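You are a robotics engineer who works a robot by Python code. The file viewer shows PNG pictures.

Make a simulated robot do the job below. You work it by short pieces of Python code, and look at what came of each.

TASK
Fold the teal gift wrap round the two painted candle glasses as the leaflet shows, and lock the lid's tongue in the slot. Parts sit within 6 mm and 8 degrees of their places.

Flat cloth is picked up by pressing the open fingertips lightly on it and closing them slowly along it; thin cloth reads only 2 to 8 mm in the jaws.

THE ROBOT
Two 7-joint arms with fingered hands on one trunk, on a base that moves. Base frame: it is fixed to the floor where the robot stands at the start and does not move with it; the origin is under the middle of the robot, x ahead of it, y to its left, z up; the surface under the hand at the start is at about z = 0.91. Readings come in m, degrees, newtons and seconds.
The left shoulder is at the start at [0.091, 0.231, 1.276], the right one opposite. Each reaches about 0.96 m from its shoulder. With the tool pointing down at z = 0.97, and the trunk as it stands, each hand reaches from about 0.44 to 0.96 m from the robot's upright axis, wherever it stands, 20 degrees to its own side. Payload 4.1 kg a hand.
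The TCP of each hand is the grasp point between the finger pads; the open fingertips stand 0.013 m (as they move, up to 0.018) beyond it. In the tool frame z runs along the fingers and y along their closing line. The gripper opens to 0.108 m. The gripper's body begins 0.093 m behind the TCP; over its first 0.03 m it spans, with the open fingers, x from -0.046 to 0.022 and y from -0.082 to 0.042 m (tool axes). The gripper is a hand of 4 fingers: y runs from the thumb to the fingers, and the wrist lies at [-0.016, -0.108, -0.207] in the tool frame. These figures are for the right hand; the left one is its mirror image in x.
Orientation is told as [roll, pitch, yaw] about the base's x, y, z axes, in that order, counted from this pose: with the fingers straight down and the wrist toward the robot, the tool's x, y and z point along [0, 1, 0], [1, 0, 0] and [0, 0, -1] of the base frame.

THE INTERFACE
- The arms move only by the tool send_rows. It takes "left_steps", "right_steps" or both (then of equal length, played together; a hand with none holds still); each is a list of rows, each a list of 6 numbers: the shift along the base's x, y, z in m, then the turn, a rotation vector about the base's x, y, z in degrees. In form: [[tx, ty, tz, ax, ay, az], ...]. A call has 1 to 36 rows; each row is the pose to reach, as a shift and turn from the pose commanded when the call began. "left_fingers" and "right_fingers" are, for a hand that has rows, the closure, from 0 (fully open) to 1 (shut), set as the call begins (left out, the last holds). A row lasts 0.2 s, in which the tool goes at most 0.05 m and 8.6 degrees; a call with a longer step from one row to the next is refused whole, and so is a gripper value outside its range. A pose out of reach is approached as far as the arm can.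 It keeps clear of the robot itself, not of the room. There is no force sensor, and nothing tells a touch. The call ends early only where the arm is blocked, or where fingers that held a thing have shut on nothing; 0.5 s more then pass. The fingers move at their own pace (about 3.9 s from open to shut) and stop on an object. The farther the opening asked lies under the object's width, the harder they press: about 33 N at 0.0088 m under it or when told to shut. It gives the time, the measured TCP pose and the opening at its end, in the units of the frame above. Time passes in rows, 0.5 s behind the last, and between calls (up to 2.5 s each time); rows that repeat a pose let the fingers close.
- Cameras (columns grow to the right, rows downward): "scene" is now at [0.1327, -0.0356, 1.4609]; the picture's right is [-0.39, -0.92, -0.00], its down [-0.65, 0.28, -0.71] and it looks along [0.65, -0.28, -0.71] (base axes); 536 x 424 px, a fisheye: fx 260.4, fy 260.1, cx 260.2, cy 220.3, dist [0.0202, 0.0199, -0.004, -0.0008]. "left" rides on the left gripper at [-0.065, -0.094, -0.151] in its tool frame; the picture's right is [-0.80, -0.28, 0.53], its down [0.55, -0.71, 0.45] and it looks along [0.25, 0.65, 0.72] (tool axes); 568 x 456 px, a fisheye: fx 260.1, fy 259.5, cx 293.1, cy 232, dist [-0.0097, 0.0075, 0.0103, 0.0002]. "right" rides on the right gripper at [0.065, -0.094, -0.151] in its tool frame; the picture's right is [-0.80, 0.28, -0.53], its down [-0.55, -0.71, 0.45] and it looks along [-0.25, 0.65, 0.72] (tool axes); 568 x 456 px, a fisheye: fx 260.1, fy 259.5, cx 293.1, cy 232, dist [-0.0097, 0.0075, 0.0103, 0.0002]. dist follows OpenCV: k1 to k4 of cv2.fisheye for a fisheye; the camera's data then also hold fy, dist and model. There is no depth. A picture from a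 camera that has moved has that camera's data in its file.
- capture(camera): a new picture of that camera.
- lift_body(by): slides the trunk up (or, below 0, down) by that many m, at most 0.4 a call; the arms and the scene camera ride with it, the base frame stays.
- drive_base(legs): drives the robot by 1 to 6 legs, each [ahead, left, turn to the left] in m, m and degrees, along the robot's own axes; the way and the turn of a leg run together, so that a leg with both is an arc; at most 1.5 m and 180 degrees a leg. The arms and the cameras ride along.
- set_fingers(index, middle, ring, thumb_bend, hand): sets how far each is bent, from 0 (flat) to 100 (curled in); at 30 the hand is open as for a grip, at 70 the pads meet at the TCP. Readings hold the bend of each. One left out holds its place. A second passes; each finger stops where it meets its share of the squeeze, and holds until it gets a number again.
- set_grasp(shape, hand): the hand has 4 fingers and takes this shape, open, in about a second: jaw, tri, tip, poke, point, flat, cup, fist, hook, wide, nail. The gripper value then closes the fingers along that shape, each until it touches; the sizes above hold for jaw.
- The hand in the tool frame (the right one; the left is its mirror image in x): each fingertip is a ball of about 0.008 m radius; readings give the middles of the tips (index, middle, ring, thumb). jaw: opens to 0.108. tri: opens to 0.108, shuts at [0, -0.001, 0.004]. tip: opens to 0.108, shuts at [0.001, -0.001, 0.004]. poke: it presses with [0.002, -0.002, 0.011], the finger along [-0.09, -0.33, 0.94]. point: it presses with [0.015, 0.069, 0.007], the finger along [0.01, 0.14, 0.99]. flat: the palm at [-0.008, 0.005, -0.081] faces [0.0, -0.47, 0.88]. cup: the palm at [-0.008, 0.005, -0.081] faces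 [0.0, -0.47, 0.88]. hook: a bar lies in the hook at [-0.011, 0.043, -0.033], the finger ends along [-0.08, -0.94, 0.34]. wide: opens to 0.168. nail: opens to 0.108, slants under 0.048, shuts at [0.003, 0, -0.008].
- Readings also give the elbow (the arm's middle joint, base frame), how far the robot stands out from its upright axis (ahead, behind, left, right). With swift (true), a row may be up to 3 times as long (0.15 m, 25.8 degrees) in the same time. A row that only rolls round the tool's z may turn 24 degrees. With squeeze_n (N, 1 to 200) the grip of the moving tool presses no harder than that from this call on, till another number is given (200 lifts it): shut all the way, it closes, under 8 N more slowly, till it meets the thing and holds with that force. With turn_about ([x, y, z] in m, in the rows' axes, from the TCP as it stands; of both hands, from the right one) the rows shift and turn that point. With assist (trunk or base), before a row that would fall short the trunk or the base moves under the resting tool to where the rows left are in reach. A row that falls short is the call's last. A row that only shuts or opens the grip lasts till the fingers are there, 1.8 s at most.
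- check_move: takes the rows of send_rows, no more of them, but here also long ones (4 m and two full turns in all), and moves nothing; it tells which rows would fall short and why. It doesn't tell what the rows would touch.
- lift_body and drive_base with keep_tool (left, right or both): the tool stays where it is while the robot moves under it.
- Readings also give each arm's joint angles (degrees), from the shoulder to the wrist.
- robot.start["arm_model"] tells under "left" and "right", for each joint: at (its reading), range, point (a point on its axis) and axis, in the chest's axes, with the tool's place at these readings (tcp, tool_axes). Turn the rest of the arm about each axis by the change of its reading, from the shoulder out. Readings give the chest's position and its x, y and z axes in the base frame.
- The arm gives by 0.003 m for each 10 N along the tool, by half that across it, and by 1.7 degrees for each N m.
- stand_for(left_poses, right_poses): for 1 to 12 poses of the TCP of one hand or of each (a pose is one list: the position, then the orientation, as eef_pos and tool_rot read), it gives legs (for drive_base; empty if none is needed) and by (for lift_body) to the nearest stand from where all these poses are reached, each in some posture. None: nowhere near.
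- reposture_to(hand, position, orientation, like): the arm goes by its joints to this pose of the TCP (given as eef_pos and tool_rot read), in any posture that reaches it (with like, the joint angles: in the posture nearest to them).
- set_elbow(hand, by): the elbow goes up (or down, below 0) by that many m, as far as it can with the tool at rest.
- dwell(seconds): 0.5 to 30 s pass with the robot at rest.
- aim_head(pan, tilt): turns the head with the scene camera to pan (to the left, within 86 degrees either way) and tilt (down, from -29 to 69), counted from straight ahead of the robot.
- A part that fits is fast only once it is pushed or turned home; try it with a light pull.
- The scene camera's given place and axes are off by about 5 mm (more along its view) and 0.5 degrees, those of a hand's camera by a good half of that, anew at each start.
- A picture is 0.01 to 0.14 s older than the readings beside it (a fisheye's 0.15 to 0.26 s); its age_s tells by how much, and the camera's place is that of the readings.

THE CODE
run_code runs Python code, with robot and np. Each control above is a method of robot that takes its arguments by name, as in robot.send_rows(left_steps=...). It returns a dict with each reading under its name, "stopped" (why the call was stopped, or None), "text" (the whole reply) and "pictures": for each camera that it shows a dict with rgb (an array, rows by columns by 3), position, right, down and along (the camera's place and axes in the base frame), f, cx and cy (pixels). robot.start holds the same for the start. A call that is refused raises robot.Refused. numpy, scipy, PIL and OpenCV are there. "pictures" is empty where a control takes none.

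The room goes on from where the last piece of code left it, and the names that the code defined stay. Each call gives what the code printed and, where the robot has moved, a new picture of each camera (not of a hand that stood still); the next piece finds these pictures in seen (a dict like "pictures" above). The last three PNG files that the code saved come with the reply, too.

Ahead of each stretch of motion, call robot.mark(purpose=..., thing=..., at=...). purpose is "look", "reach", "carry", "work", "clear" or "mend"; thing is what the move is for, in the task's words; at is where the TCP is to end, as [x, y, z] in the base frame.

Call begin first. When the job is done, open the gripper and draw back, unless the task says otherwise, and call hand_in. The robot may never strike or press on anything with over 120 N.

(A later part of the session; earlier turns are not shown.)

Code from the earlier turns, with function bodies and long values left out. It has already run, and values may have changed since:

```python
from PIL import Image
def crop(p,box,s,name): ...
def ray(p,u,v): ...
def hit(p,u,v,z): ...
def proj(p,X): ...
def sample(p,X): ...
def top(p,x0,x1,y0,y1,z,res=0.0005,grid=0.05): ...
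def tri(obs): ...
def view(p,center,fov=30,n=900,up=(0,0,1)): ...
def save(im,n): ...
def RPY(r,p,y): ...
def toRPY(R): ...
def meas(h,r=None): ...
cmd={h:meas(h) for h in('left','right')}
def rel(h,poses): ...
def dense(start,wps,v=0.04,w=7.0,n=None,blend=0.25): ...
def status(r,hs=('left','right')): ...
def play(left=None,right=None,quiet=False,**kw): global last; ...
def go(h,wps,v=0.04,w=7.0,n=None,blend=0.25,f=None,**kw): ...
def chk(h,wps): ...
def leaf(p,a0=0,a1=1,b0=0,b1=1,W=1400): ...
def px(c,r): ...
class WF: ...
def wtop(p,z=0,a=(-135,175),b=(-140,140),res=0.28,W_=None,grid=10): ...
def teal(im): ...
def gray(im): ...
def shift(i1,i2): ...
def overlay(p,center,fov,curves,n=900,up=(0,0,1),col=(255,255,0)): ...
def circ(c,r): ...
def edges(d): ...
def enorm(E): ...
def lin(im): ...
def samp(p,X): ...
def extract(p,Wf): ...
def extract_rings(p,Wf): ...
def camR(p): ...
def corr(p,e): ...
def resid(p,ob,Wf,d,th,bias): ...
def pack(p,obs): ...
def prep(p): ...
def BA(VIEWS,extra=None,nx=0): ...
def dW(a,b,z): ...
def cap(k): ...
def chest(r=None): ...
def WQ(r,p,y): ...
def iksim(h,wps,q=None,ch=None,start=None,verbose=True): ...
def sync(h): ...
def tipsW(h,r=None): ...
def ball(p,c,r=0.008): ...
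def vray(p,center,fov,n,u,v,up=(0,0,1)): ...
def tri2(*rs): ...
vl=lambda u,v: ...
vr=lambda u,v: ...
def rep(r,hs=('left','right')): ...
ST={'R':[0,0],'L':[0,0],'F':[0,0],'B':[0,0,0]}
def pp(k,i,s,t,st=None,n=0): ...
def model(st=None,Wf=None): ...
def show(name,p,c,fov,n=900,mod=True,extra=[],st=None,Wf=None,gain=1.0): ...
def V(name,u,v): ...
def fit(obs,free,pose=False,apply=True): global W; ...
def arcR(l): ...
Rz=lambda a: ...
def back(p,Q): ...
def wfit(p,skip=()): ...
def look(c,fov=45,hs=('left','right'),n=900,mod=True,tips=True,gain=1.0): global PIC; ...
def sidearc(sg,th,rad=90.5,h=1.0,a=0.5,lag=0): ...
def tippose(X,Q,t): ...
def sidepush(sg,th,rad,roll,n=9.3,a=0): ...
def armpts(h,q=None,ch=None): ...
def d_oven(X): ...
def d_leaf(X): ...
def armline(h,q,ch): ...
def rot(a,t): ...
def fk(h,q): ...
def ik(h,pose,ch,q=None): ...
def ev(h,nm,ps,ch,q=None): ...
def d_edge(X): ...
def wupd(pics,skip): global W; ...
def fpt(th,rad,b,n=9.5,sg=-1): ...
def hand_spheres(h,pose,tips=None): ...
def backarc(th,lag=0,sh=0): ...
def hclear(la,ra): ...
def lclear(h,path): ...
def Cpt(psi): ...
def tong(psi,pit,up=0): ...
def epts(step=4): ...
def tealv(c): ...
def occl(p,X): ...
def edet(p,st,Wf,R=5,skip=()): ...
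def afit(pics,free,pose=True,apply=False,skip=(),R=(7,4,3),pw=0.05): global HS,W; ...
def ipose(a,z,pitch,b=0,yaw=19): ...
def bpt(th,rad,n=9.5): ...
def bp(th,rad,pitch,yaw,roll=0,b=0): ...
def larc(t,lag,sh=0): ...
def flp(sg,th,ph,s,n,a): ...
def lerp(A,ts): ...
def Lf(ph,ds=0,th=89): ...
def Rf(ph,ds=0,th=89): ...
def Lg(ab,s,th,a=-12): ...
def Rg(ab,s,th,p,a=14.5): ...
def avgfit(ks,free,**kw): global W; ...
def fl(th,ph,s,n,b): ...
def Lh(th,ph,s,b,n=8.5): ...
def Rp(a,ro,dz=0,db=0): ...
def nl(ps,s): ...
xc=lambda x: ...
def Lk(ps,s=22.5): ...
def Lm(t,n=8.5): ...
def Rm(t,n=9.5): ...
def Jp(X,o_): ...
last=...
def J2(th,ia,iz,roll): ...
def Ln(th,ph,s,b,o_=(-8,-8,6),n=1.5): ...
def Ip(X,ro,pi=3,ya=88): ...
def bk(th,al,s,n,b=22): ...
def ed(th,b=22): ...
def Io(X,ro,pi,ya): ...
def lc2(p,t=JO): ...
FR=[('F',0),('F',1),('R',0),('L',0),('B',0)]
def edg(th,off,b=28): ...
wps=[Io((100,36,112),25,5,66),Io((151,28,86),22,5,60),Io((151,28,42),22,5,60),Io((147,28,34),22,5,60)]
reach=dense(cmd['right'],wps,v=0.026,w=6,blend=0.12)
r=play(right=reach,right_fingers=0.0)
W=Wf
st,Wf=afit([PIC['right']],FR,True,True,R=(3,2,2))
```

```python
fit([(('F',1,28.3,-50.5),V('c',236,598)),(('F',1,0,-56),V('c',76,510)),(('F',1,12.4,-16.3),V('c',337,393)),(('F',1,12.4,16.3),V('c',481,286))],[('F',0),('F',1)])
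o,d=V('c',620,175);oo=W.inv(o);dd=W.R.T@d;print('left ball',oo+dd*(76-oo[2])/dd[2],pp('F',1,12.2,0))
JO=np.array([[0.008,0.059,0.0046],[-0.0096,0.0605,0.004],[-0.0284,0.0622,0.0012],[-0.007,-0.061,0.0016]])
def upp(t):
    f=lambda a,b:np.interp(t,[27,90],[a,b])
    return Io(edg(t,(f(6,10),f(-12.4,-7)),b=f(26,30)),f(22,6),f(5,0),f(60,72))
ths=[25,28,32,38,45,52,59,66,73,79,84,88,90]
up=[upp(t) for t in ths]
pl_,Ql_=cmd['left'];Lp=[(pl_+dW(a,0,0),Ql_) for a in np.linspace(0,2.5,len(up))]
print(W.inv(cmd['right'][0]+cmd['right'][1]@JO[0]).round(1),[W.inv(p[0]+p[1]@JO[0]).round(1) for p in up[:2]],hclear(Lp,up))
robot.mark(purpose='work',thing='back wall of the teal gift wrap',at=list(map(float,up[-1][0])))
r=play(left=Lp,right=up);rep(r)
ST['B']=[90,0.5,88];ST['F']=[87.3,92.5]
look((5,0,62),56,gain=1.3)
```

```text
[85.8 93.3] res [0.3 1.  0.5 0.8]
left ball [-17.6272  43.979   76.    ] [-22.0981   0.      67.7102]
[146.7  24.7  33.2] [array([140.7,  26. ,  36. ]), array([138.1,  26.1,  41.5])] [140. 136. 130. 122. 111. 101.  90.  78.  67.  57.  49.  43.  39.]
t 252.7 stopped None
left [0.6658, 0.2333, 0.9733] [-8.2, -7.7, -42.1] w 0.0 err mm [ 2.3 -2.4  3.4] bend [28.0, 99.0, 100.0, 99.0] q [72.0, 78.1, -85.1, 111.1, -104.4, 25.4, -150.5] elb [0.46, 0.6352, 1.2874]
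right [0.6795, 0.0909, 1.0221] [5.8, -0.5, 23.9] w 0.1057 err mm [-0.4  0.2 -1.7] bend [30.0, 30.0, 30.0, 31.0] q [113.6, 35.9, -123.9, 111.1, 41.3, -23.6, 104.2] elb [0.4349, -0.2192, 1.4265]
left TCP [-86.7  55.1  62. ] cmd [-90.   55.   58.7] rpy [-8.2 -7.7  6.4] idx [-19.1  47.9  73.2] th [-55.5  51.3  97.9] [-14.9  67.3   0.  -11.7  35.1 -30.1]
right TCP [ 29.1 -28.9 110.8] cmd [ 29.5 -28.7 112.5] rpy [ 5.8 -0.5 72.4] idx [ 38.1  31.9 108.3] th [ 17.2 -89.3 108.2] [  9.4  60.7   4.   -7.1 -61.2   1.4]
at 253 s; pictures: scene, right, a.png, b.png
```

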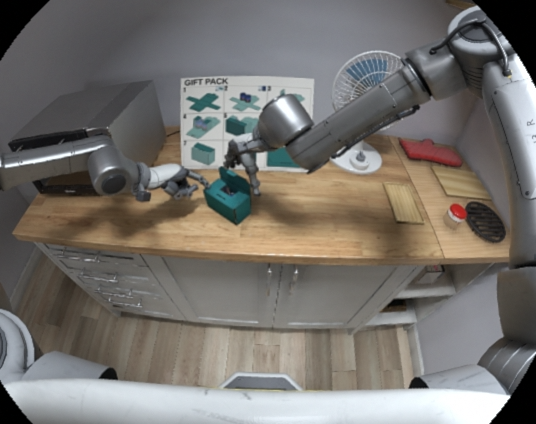

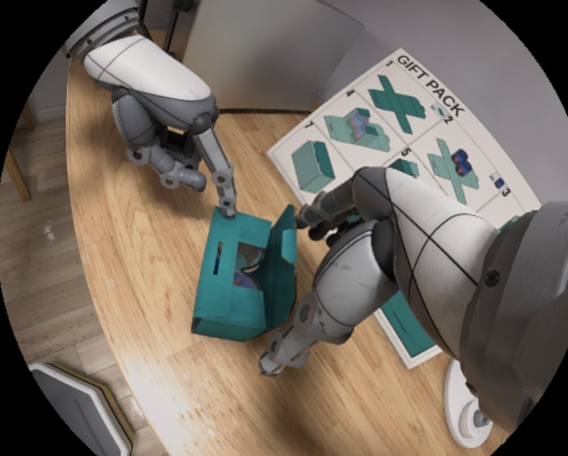

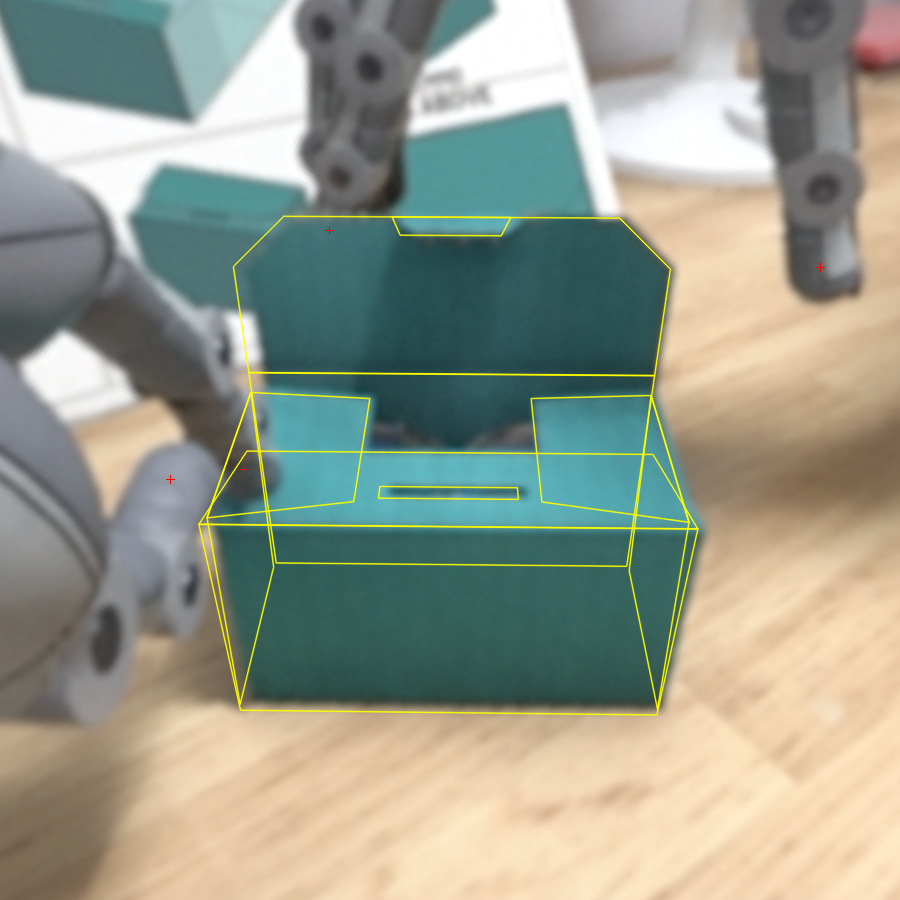

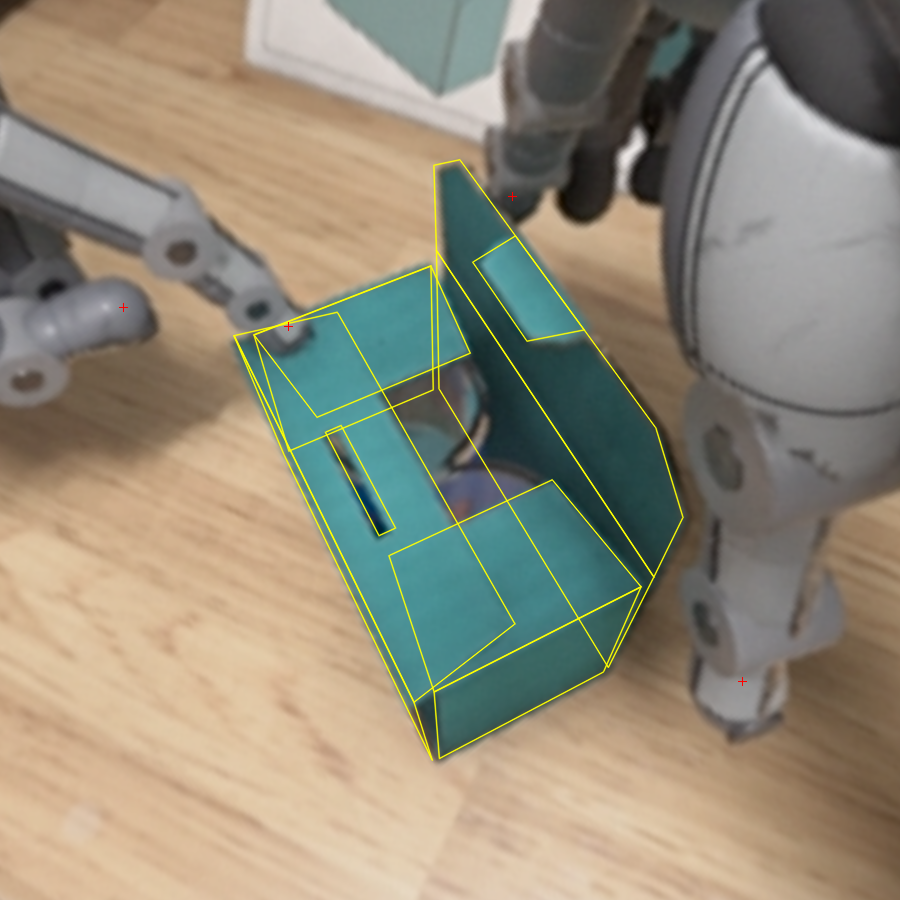

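```python
st,Wf=afit([PIC['right']],[('F',0),('R',0),('L',0),('B',0),('B',1)],True,False,R=(4,3,2))
st2,Wf2=afit([PIC['left']],[('F',0),('R',0),('L',0),('B',0),('B',1)],True,False)
show('a',PIC['right'],(-18,35,70),20,900,False,gain=1.4)
show('b',PIC['right'],(-18,35,70),20,900,True,st=st,Wf=Wf,gain=1.4)
show('c',PIC['left'],(-18,40,74),22,900,True,st=st2,Wf=Wf2,gain=1.4)
print(W.inv(PIC['right']['position']),W.inv(PIC['left']['position']))
```

```text
{'F0': 89.9, 'R0': 87.5, 'L0': 89.9, 'B0': 86.2, 'B1': 5.4} [-4.1 -1.4 -0.1] mad 0.35 {'R0': 16, 'L0': 16, 'L1': 7, 'F0': 1, 'F1': 6, 'B0': 19, 'B1': 26}
{'F0': 86.4, 'R0': 88.8, 'L0': 88.8, 'B0': 86.6, 'B1': 14.7} [ 3.8 -2.1 -0.3] mad 0.19 {'R0': 15, 'R1': 1, 'L0': 13, 'F0': 28, 'F1': 6, 'B0': 4, 'B1': 16}
[ -49.6231 -106.7347  269.3503] [-195.0084   -2.8532  204.6357]
at 253 s; pictures: a.png, b.png, c.png
```

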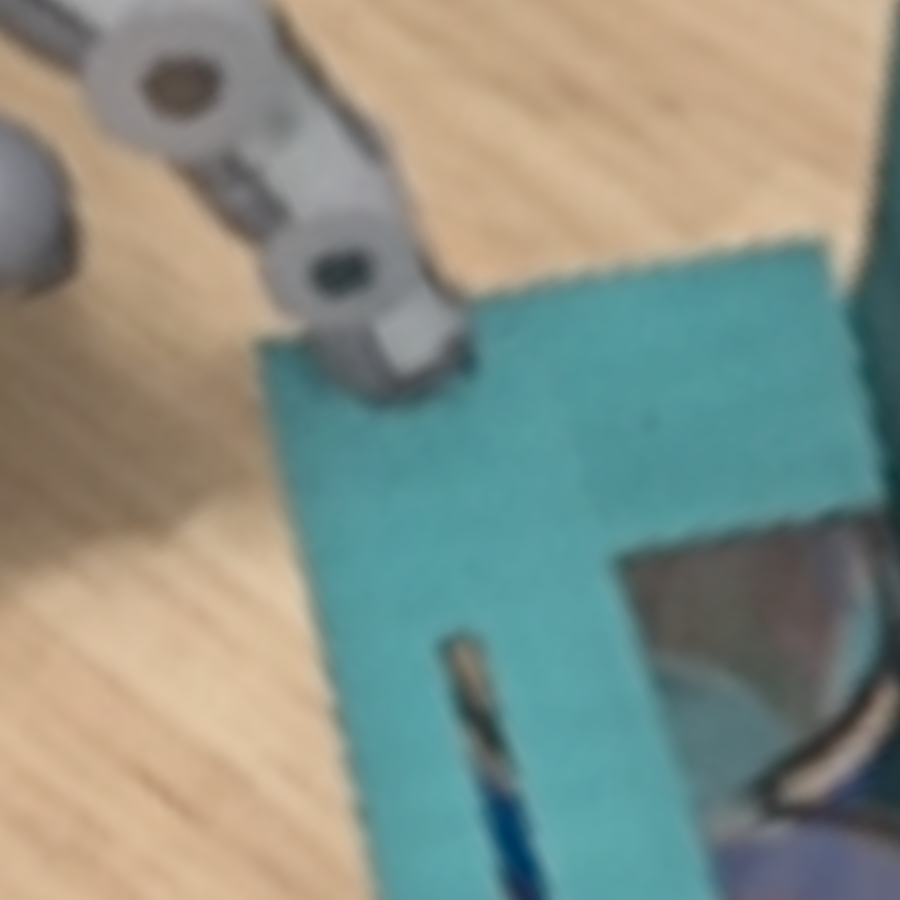

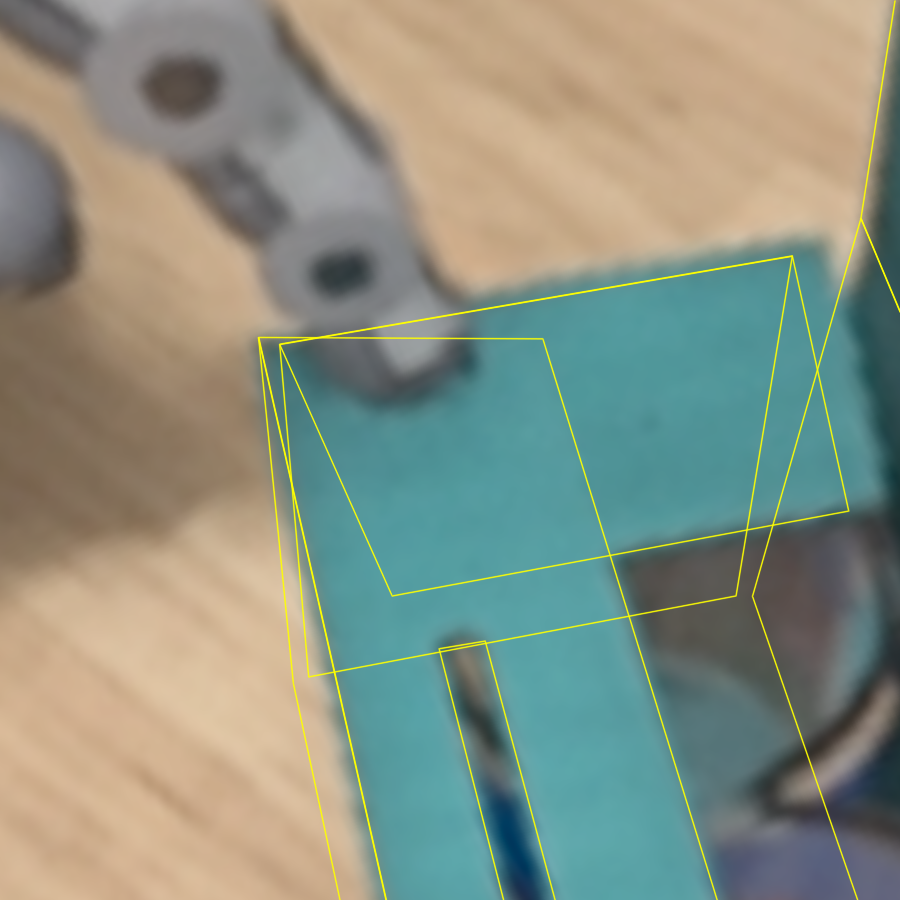

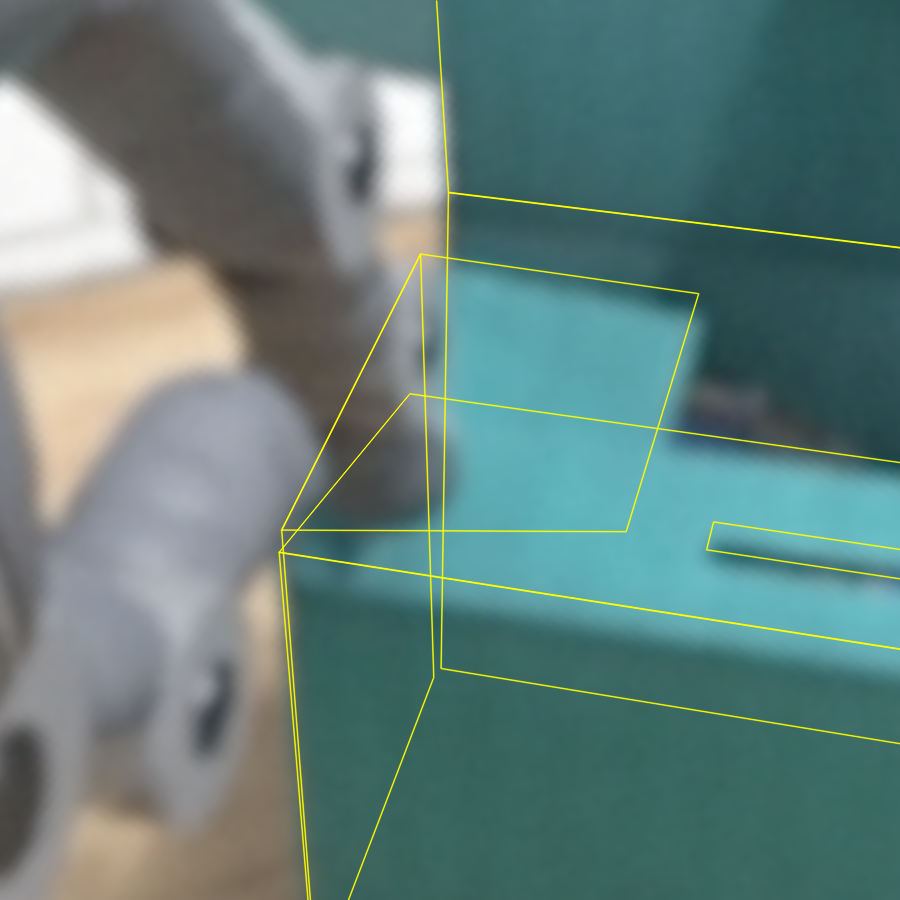

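```python
JO[0]=[0.009,0.0605,0.004]
def lidp(al,th=91.6,ds=0,dn=0,b=32):
    s=np.interp(al,[92,105,120,135,150,165,180],[38.8,36.6,34.4,32.6,31,29.6,28.2])+ds
    f=lambda a,b_:np.interp(al,[92,165],[a,b_])
    return Io(bk(th,al,s,8.5+dn,b),f(6,-2),f(0,-2),f(72,75))
ov=[lidp(a) for a in(94,99,106,113,120,126,129)]
print([W.inv(p[0]+p[1]@JO[0]).round(1) for p in [cmd['right']]+ov])
robot.mark(purpose='work',thing='lid of the teal gift wrap',at=list(map(float,lidp(180)[0])))
r=play(right=ov);rep(r)
ST['B']=[91.6,37.4,88]
look((5,0,62),52,gain=1.3)
```

```text
[array([ 39.3,  31.7, 109.5]), array([ 33.1,  32. , 109.3]), array([ 29.8,  32. , 108.9]), array([ 25.4,  32. , 107.8]), array([ 21.3,  32. , 106.3]), array([ 17.5,  32. , 104.4]), array([ 14.4,  32. , 102.6]), array([ 13. ,  32. , 101.6])]
t 254.6 stopped None
right [0.6628, 0.1088, 1.0153] [2.0, -1.4, 25.0] w 0.1039 err mm [-0.6 -0.7 -0.2] bend [31.0, 30.0, 30.0, 31.0] q [113.7, 33.2, -123.3, 113.6, 36.7, -29.7, 107.7] elb [0.4421, -0.2041, 1.4247]
left TCP [-87.9  54.4  61.9] cmd [-90.   55.   58.7] rpy [-8.2 -7.7  6.4] idx [-17.4  46.9  73. ] th [-56.7  50.6  97.8] [-15.4  70.1   0.5 -11.7  35.1 -30.1]
right TCP [  4.6 -29.6 104. ] cmd [  4.5 -28.7 104.2] rpy [ 2.  -1.4 73.5] idx [ 13.   32.3 102.3] th [ -6.  -90.2 100.9] [  9.4  61.7   3.6  -7.1 -61.2   1.4]
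at 255 s; pictures: scene, right, a.png, b.png
```

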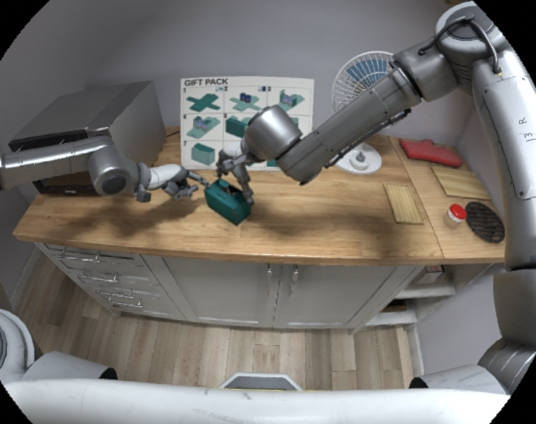

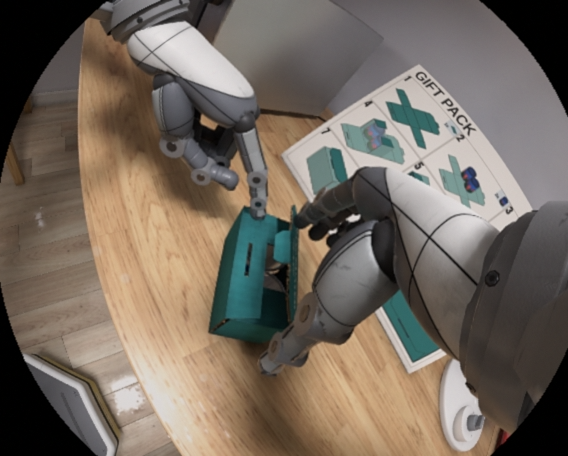

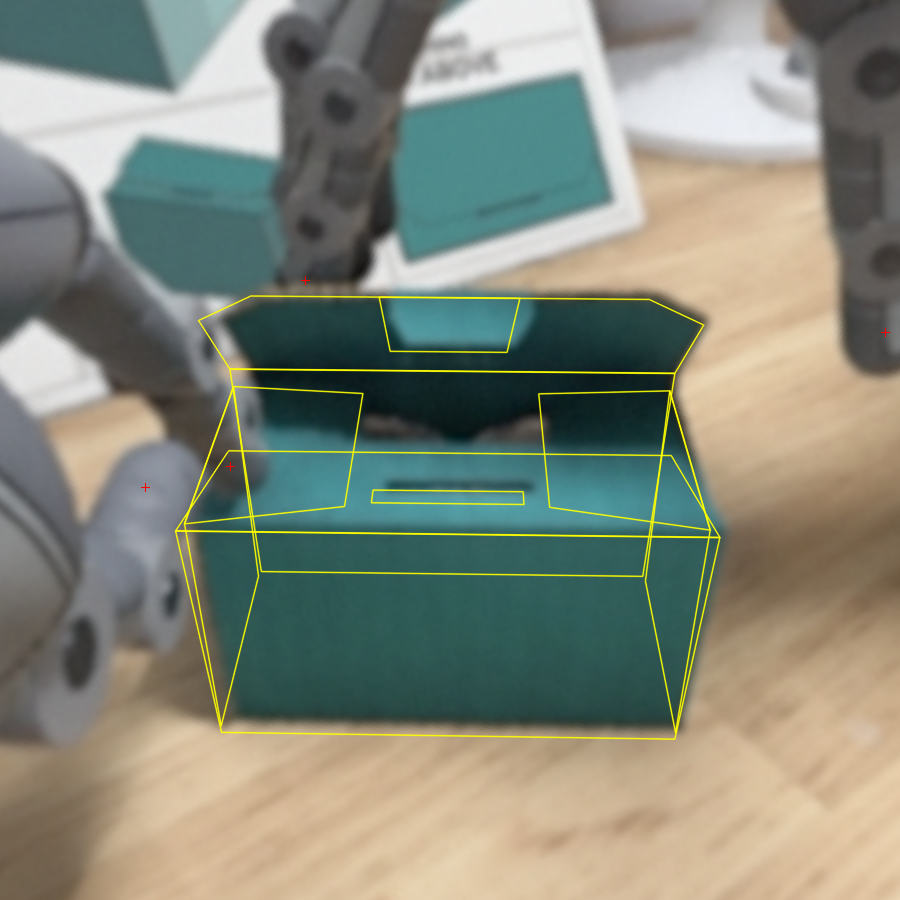

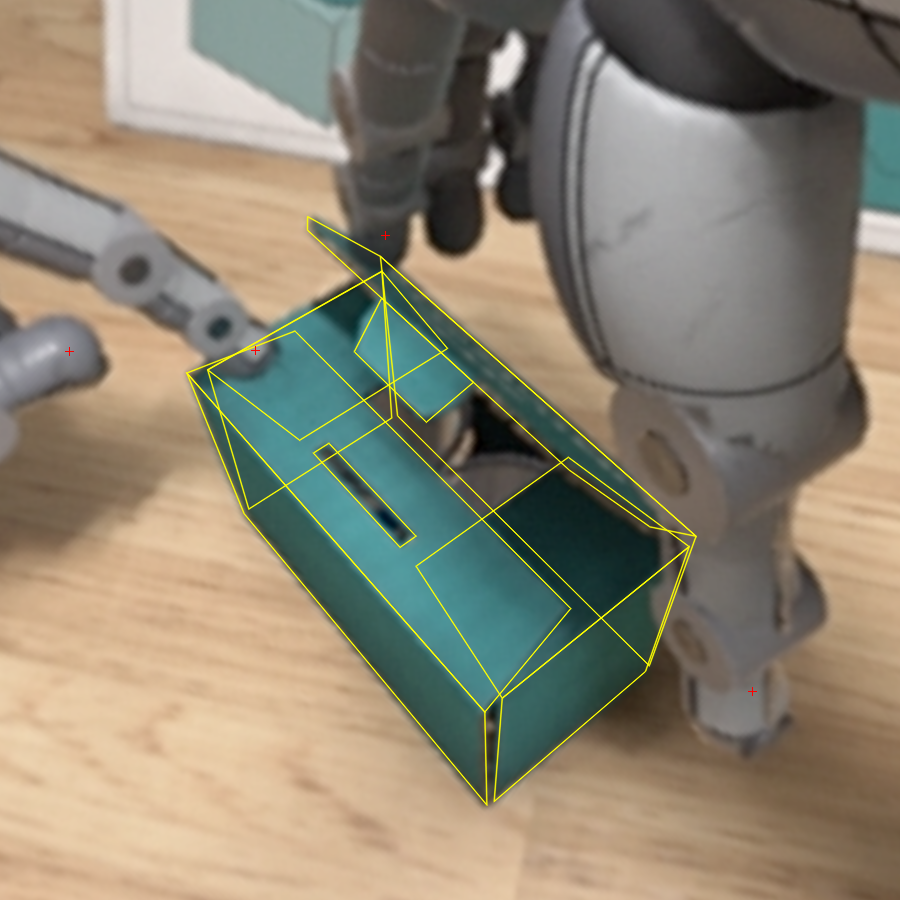

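```python
ov=[lidp(a) for a in(133,139,146,152,156,158)]
r=play(right=ov);rep(r)
ST['B']=[91.6,66.4,88]
look((-10,0,66),42,gain=1.4)
show('c',PIC['right'],(-18,18,72),24,900,False,gain=1.4)
```

```text
t 256.3 stopped None
right [0.6554, 0.117, 1.0023] [-1.1, -1.9, 26.2] w 0.1045 err mm [-1.7  0.6 -0.8] bend [36.0, 30.0, 30.0, 31.0] q [112.9, 31.2, -123.0, 114.4, 34.4, -33.7, 108.2] elb [0.4447, -0.1897, 1.4169]
left TCP [-87.4  54.4  62.1] cmd [-90.   55.   58.7] rpy [-8.2 -7.7  6.4] idx [-19.1  47.2  73.1] th [-56.3  50.6  98. ] [-15.   68.    0.3 -11.7  35.1 -30.1]
right TCP [ -6.4 -29.7  91. ] cmd [ -4.9 -28.8  91.9] rpy [-1.1 -1.9 74.7] idx [-0.6 21.5 87.2] th [-15.7 -90.5  87.7] [  8.   50.8   5.4  -7.1 -61.2   1.4]
at 256 s; pictures: scene, right, a.png, b.png, c.png
```

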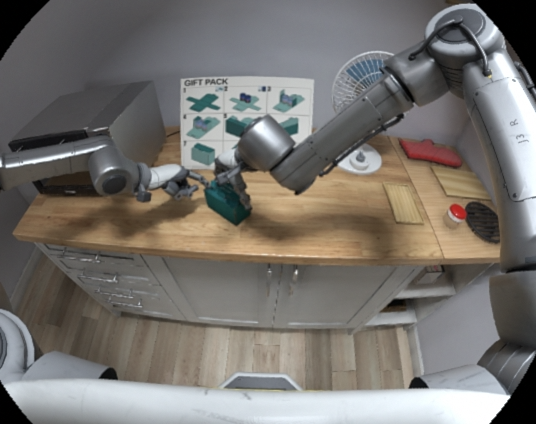

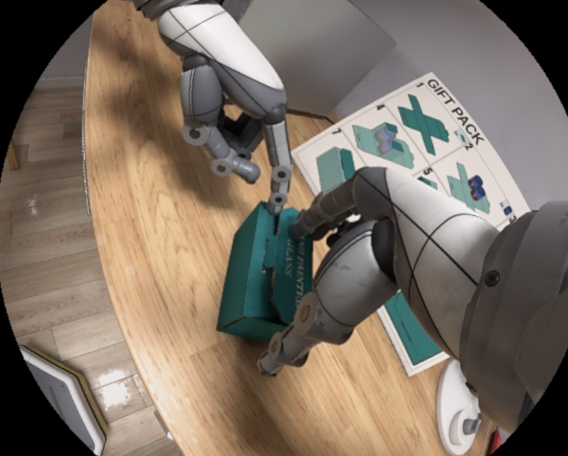

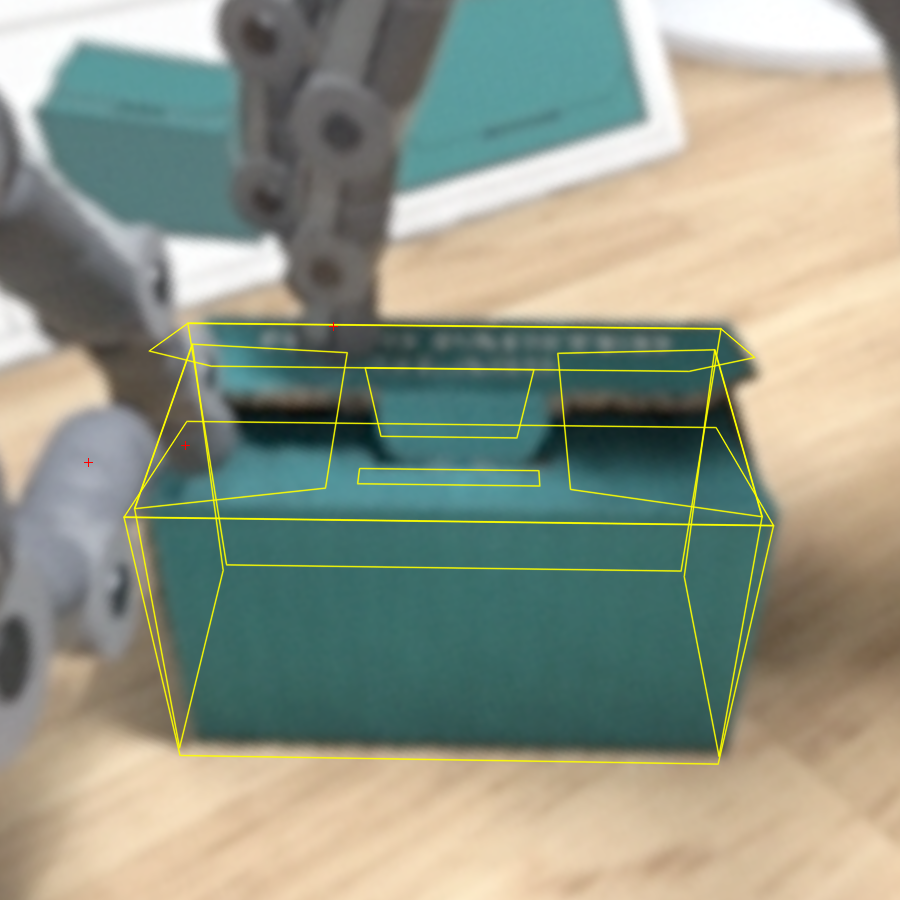

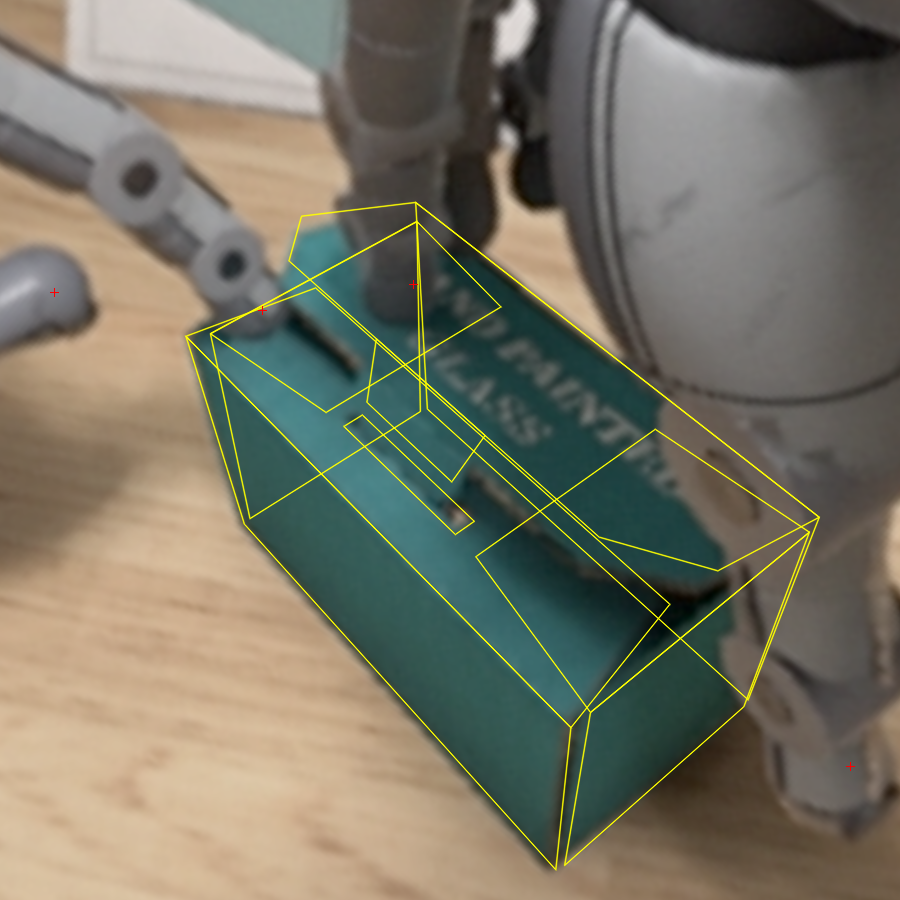

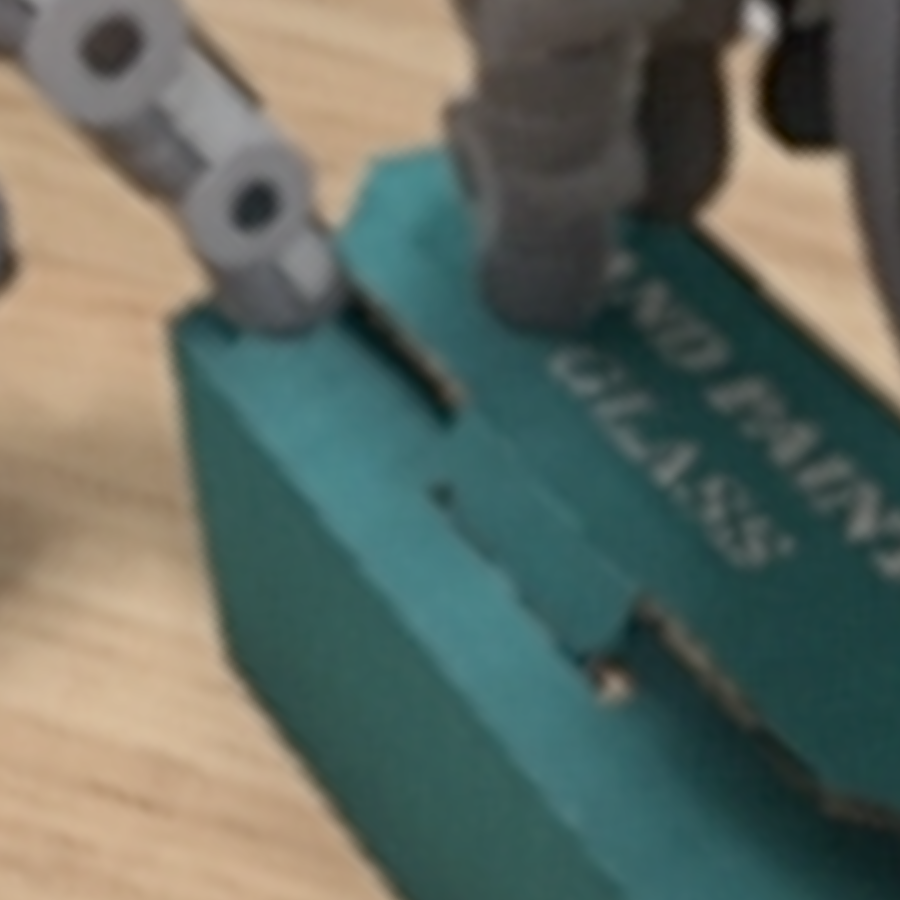

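```python
def capn(k,n=6):
    ps=[cap(k) for _ in range(n)];p=dict(ps[-1]);p['rgb']=np.mean([q['rgb'] for q in ps],0).round().astype('u1');return p
PIC={k:capn(k) for k in('left','right')}
def enh(nm,lo=1,hi=99):
    a=np.asarray(Image.open(nm+'.png').convert('RGB')).astype(float);l,h=np.percentile(a,[lo,hi]);Image.fromarray(np.clip((a-l)/(h-l)*255,0,255).astype('u1')).save(nm+'.png')
show('a',PIC['left'],(-18,0,73),15,900,False);enh('a')
show('b',PIC['right'],(-18,0,73),14,900,False);enh('b')
show('c',PIC['right'],(-8,-5,70),32,900,False);enh('c')
print(W.inv(PIC['right']['position']),W.inv(PIC['left']['position']))
```

```text
[-100.8764 -107.7594  239.006 ] [-192.6256   -3.6233  204.6281]
at 256 s; pictures: a.png, b.png, c.png
```

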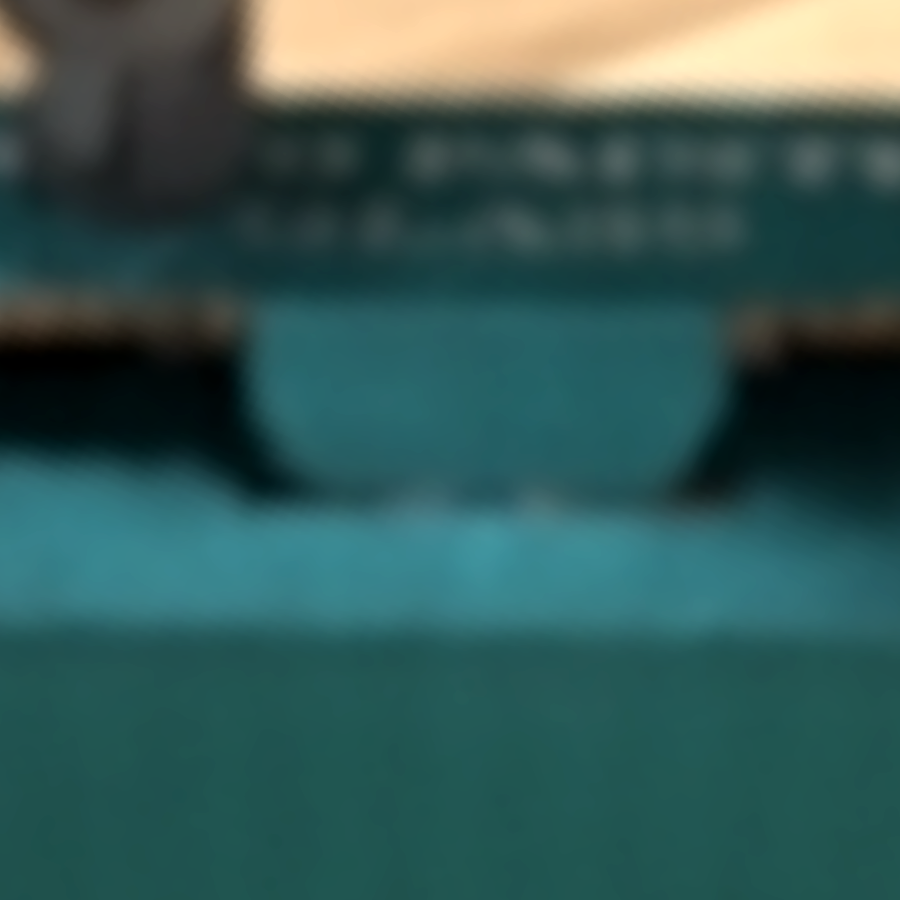

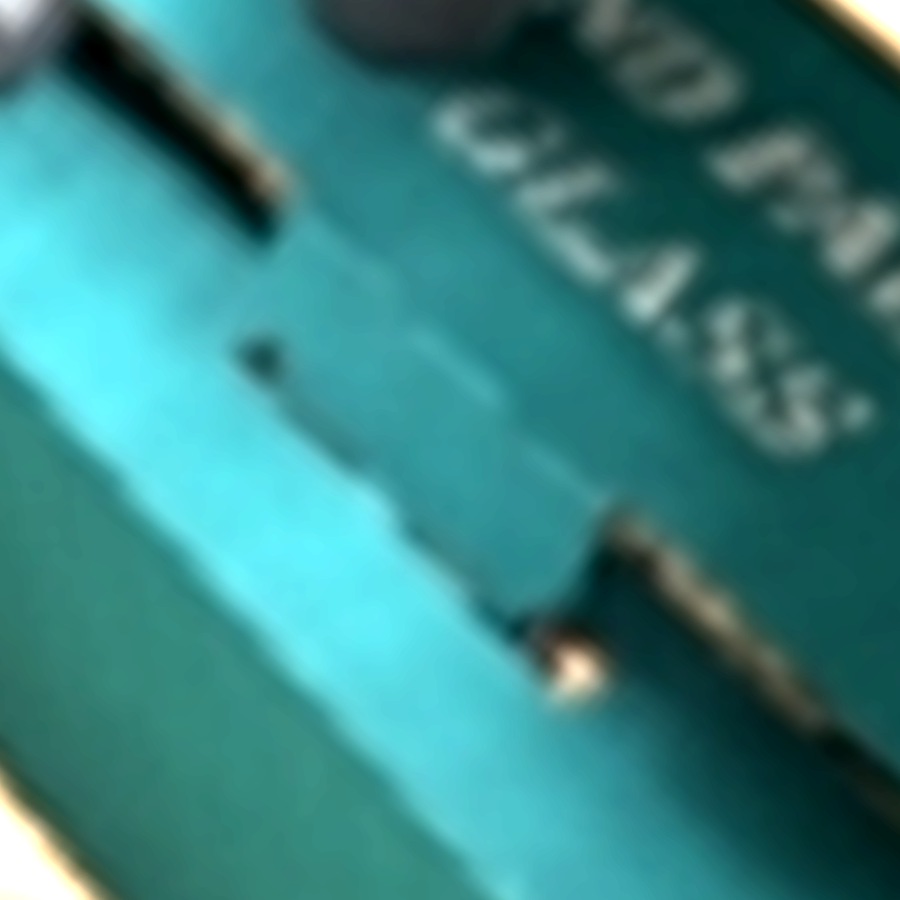

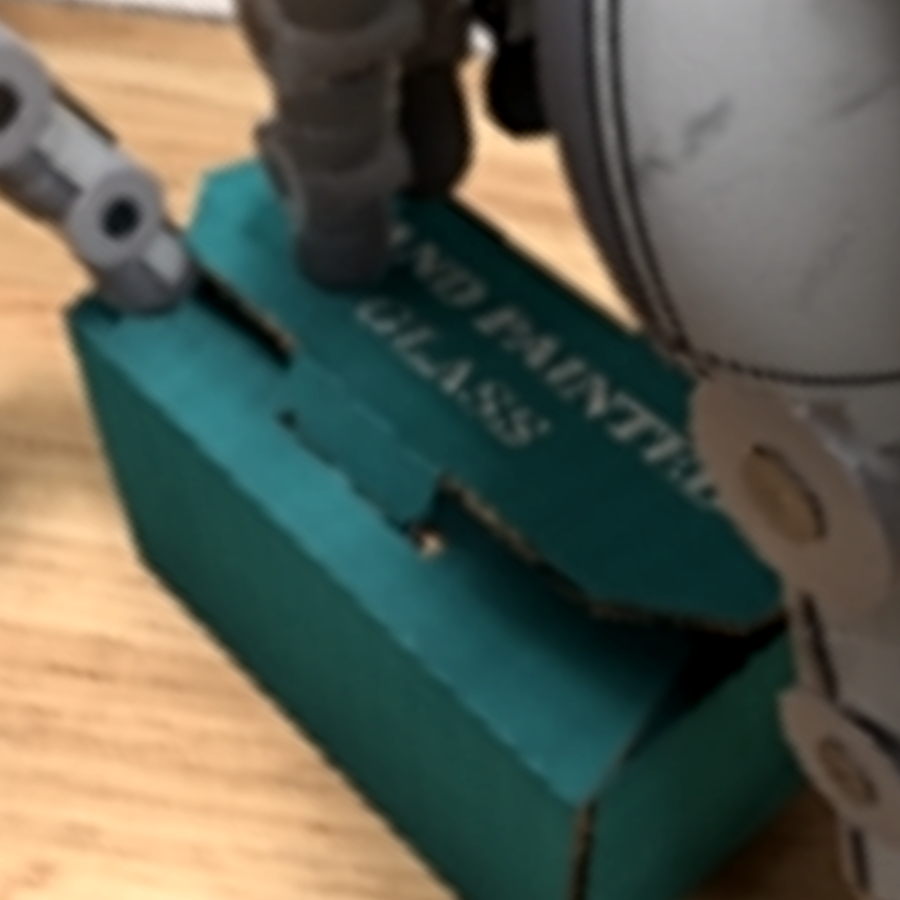

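```python
def onz(ray_,z):
    o,d=ray_;oo=W.inv(o);dd=W.R.T@d;return (oo+dd*(z-oo[2])/dd[2]).round(1),(dd[:2]/-dd[2]).round(2)
for nm,uv in dict(slotFR=(572,708),slotFL=(232,355),slotRR=(612,668),tongR=(515,612),tongMid=(400,495),slotMid=(392,508),creaseR=(618,503),creaseL=(292,195),fc=(240,605)).items(): print('R',nm,*onz(V('b',*uv),68.5))
for nm,uv in dict(slotFR=(745,512),slotFL=(240,508),tongR=(675,485),tongL=(298,484),creaseR=(728,300),creaseL=(243,298),fc=(490,640)).items(): print('L',nm,*onz(V('a',*uv),68.5))
print(tri2(V('a',728,300),V('b',618,503))[1],W.inv(tri2(V('a',728,300),V('b',618,503))[0]),W.inv(tri2(V('a',675,485),V('b',515,612))[0]),W.inv(tri2(V('a',745,512),V('b',572,708))[0]))
```

```text
R slotFR [-21.8 -16.4  68.5] [0.46 0.54]
R slotFL [-21.8  17.   68.5] [0.46 0.73]
R slotRR [-18.2 -15.6  68.5] [0.48 0.54]
R tongR [-20.2  -9.1  68.5] [0.47 0.58]
R tongMid [-20.2   1.9  68.5] [0.47 0.64]
R slotMid [-21.2   1.4  68.5] [0.47 0.64]
R creaseR [-10.3  -6.5  68.5] [0.53 0.59]
R creaseL [-10.9  25.7  68.5] [0.53 0.78]
R fc [-32.5   1.1  68.5] [0.4  0.64]
L slotFR [-18.3 -19.1  68.5] [ 1.28 -0.11]
L slotFL [-18.6  13.6  68.5] [1.28 0.13]
L tongR [-15.6 -14.7  68.5] [ 1.3  -0.08]
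L tongL [-16.    9.9  68.5] [1.3 0.1]
L creaseR [  5.8 -19.1  68.5] [ 1.46 -0.11]
L creaseL [ 5.4 15.  68.5] [1.45 0.14]
L fc [-31.5  -2.8  68.5] [1.18 0.01]
[np.float64(0.1), np.float64(0.1)] [-19.7718 -17.0374  86.1594] [-24.0036 -13.7603  75.5784] [-23.7657 -18.6497  72.7192]
at 256 s; pictures: none, as the robot has not moved
```

```python
pr_,Qr_=cmd['right']
ov=[(pr_+dW(-0.7*k,0,-3.6*k),Qr_) for k in(0.25,0.55,0.85,1)]
robot.mark(purpose='work',thing="lid's tongue into the slot",at=list(map(float,pr_+dW(-1,0,-10))))
r=play(right=ov);rep(r)
PIC={k:capn(k,4) for k in('left','right')}
show('a',PIC['left'],(-15,5,68),34,900,False,gain=1.4)
show('b',PIC['right'],(-18,18,72),20,900,False);enh('b')
show('c',PIC['right'],(-8,-5,60),40,900,False,gain=1.4)
```

```text
t 257.6 stopped None
right [0.6553, 0.118, 0.9988] [-1.0, -2.0, 26.2] w 0.1039 err mm [-1.3  1.  -0.7] bend [34.0, 30.0, 30.0, 31.0] q [112.4, 31.1, -122.9, 114.1, 34.1, -34.0, 108.2] elb [0.4475, -0.1945, 1.4136]
left TCP [-87.6  54.2  62.5] cmd [-90.   55.   58.7] rpy [-8.2 -7.8  6.5] idx [-20.   46.9  73.9] th [-56.5  50.4  98.5] [-15.1  67.3  -0.1 -11.7  35.1 -30.1]
right TCP [ -7.3 -29.1  87.5] cmd [ -5.6 -28.8  88.3] rpy [-1.  -2.  74.7] idx [ 0.3 26.5 84.8] th [-16.5 -89.9  84.1] [  7.4  55.5   4.5  -7.1 -61.2   1.4]
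at 258 s; pictures: scene, left, a.png, b.png, c.png
```

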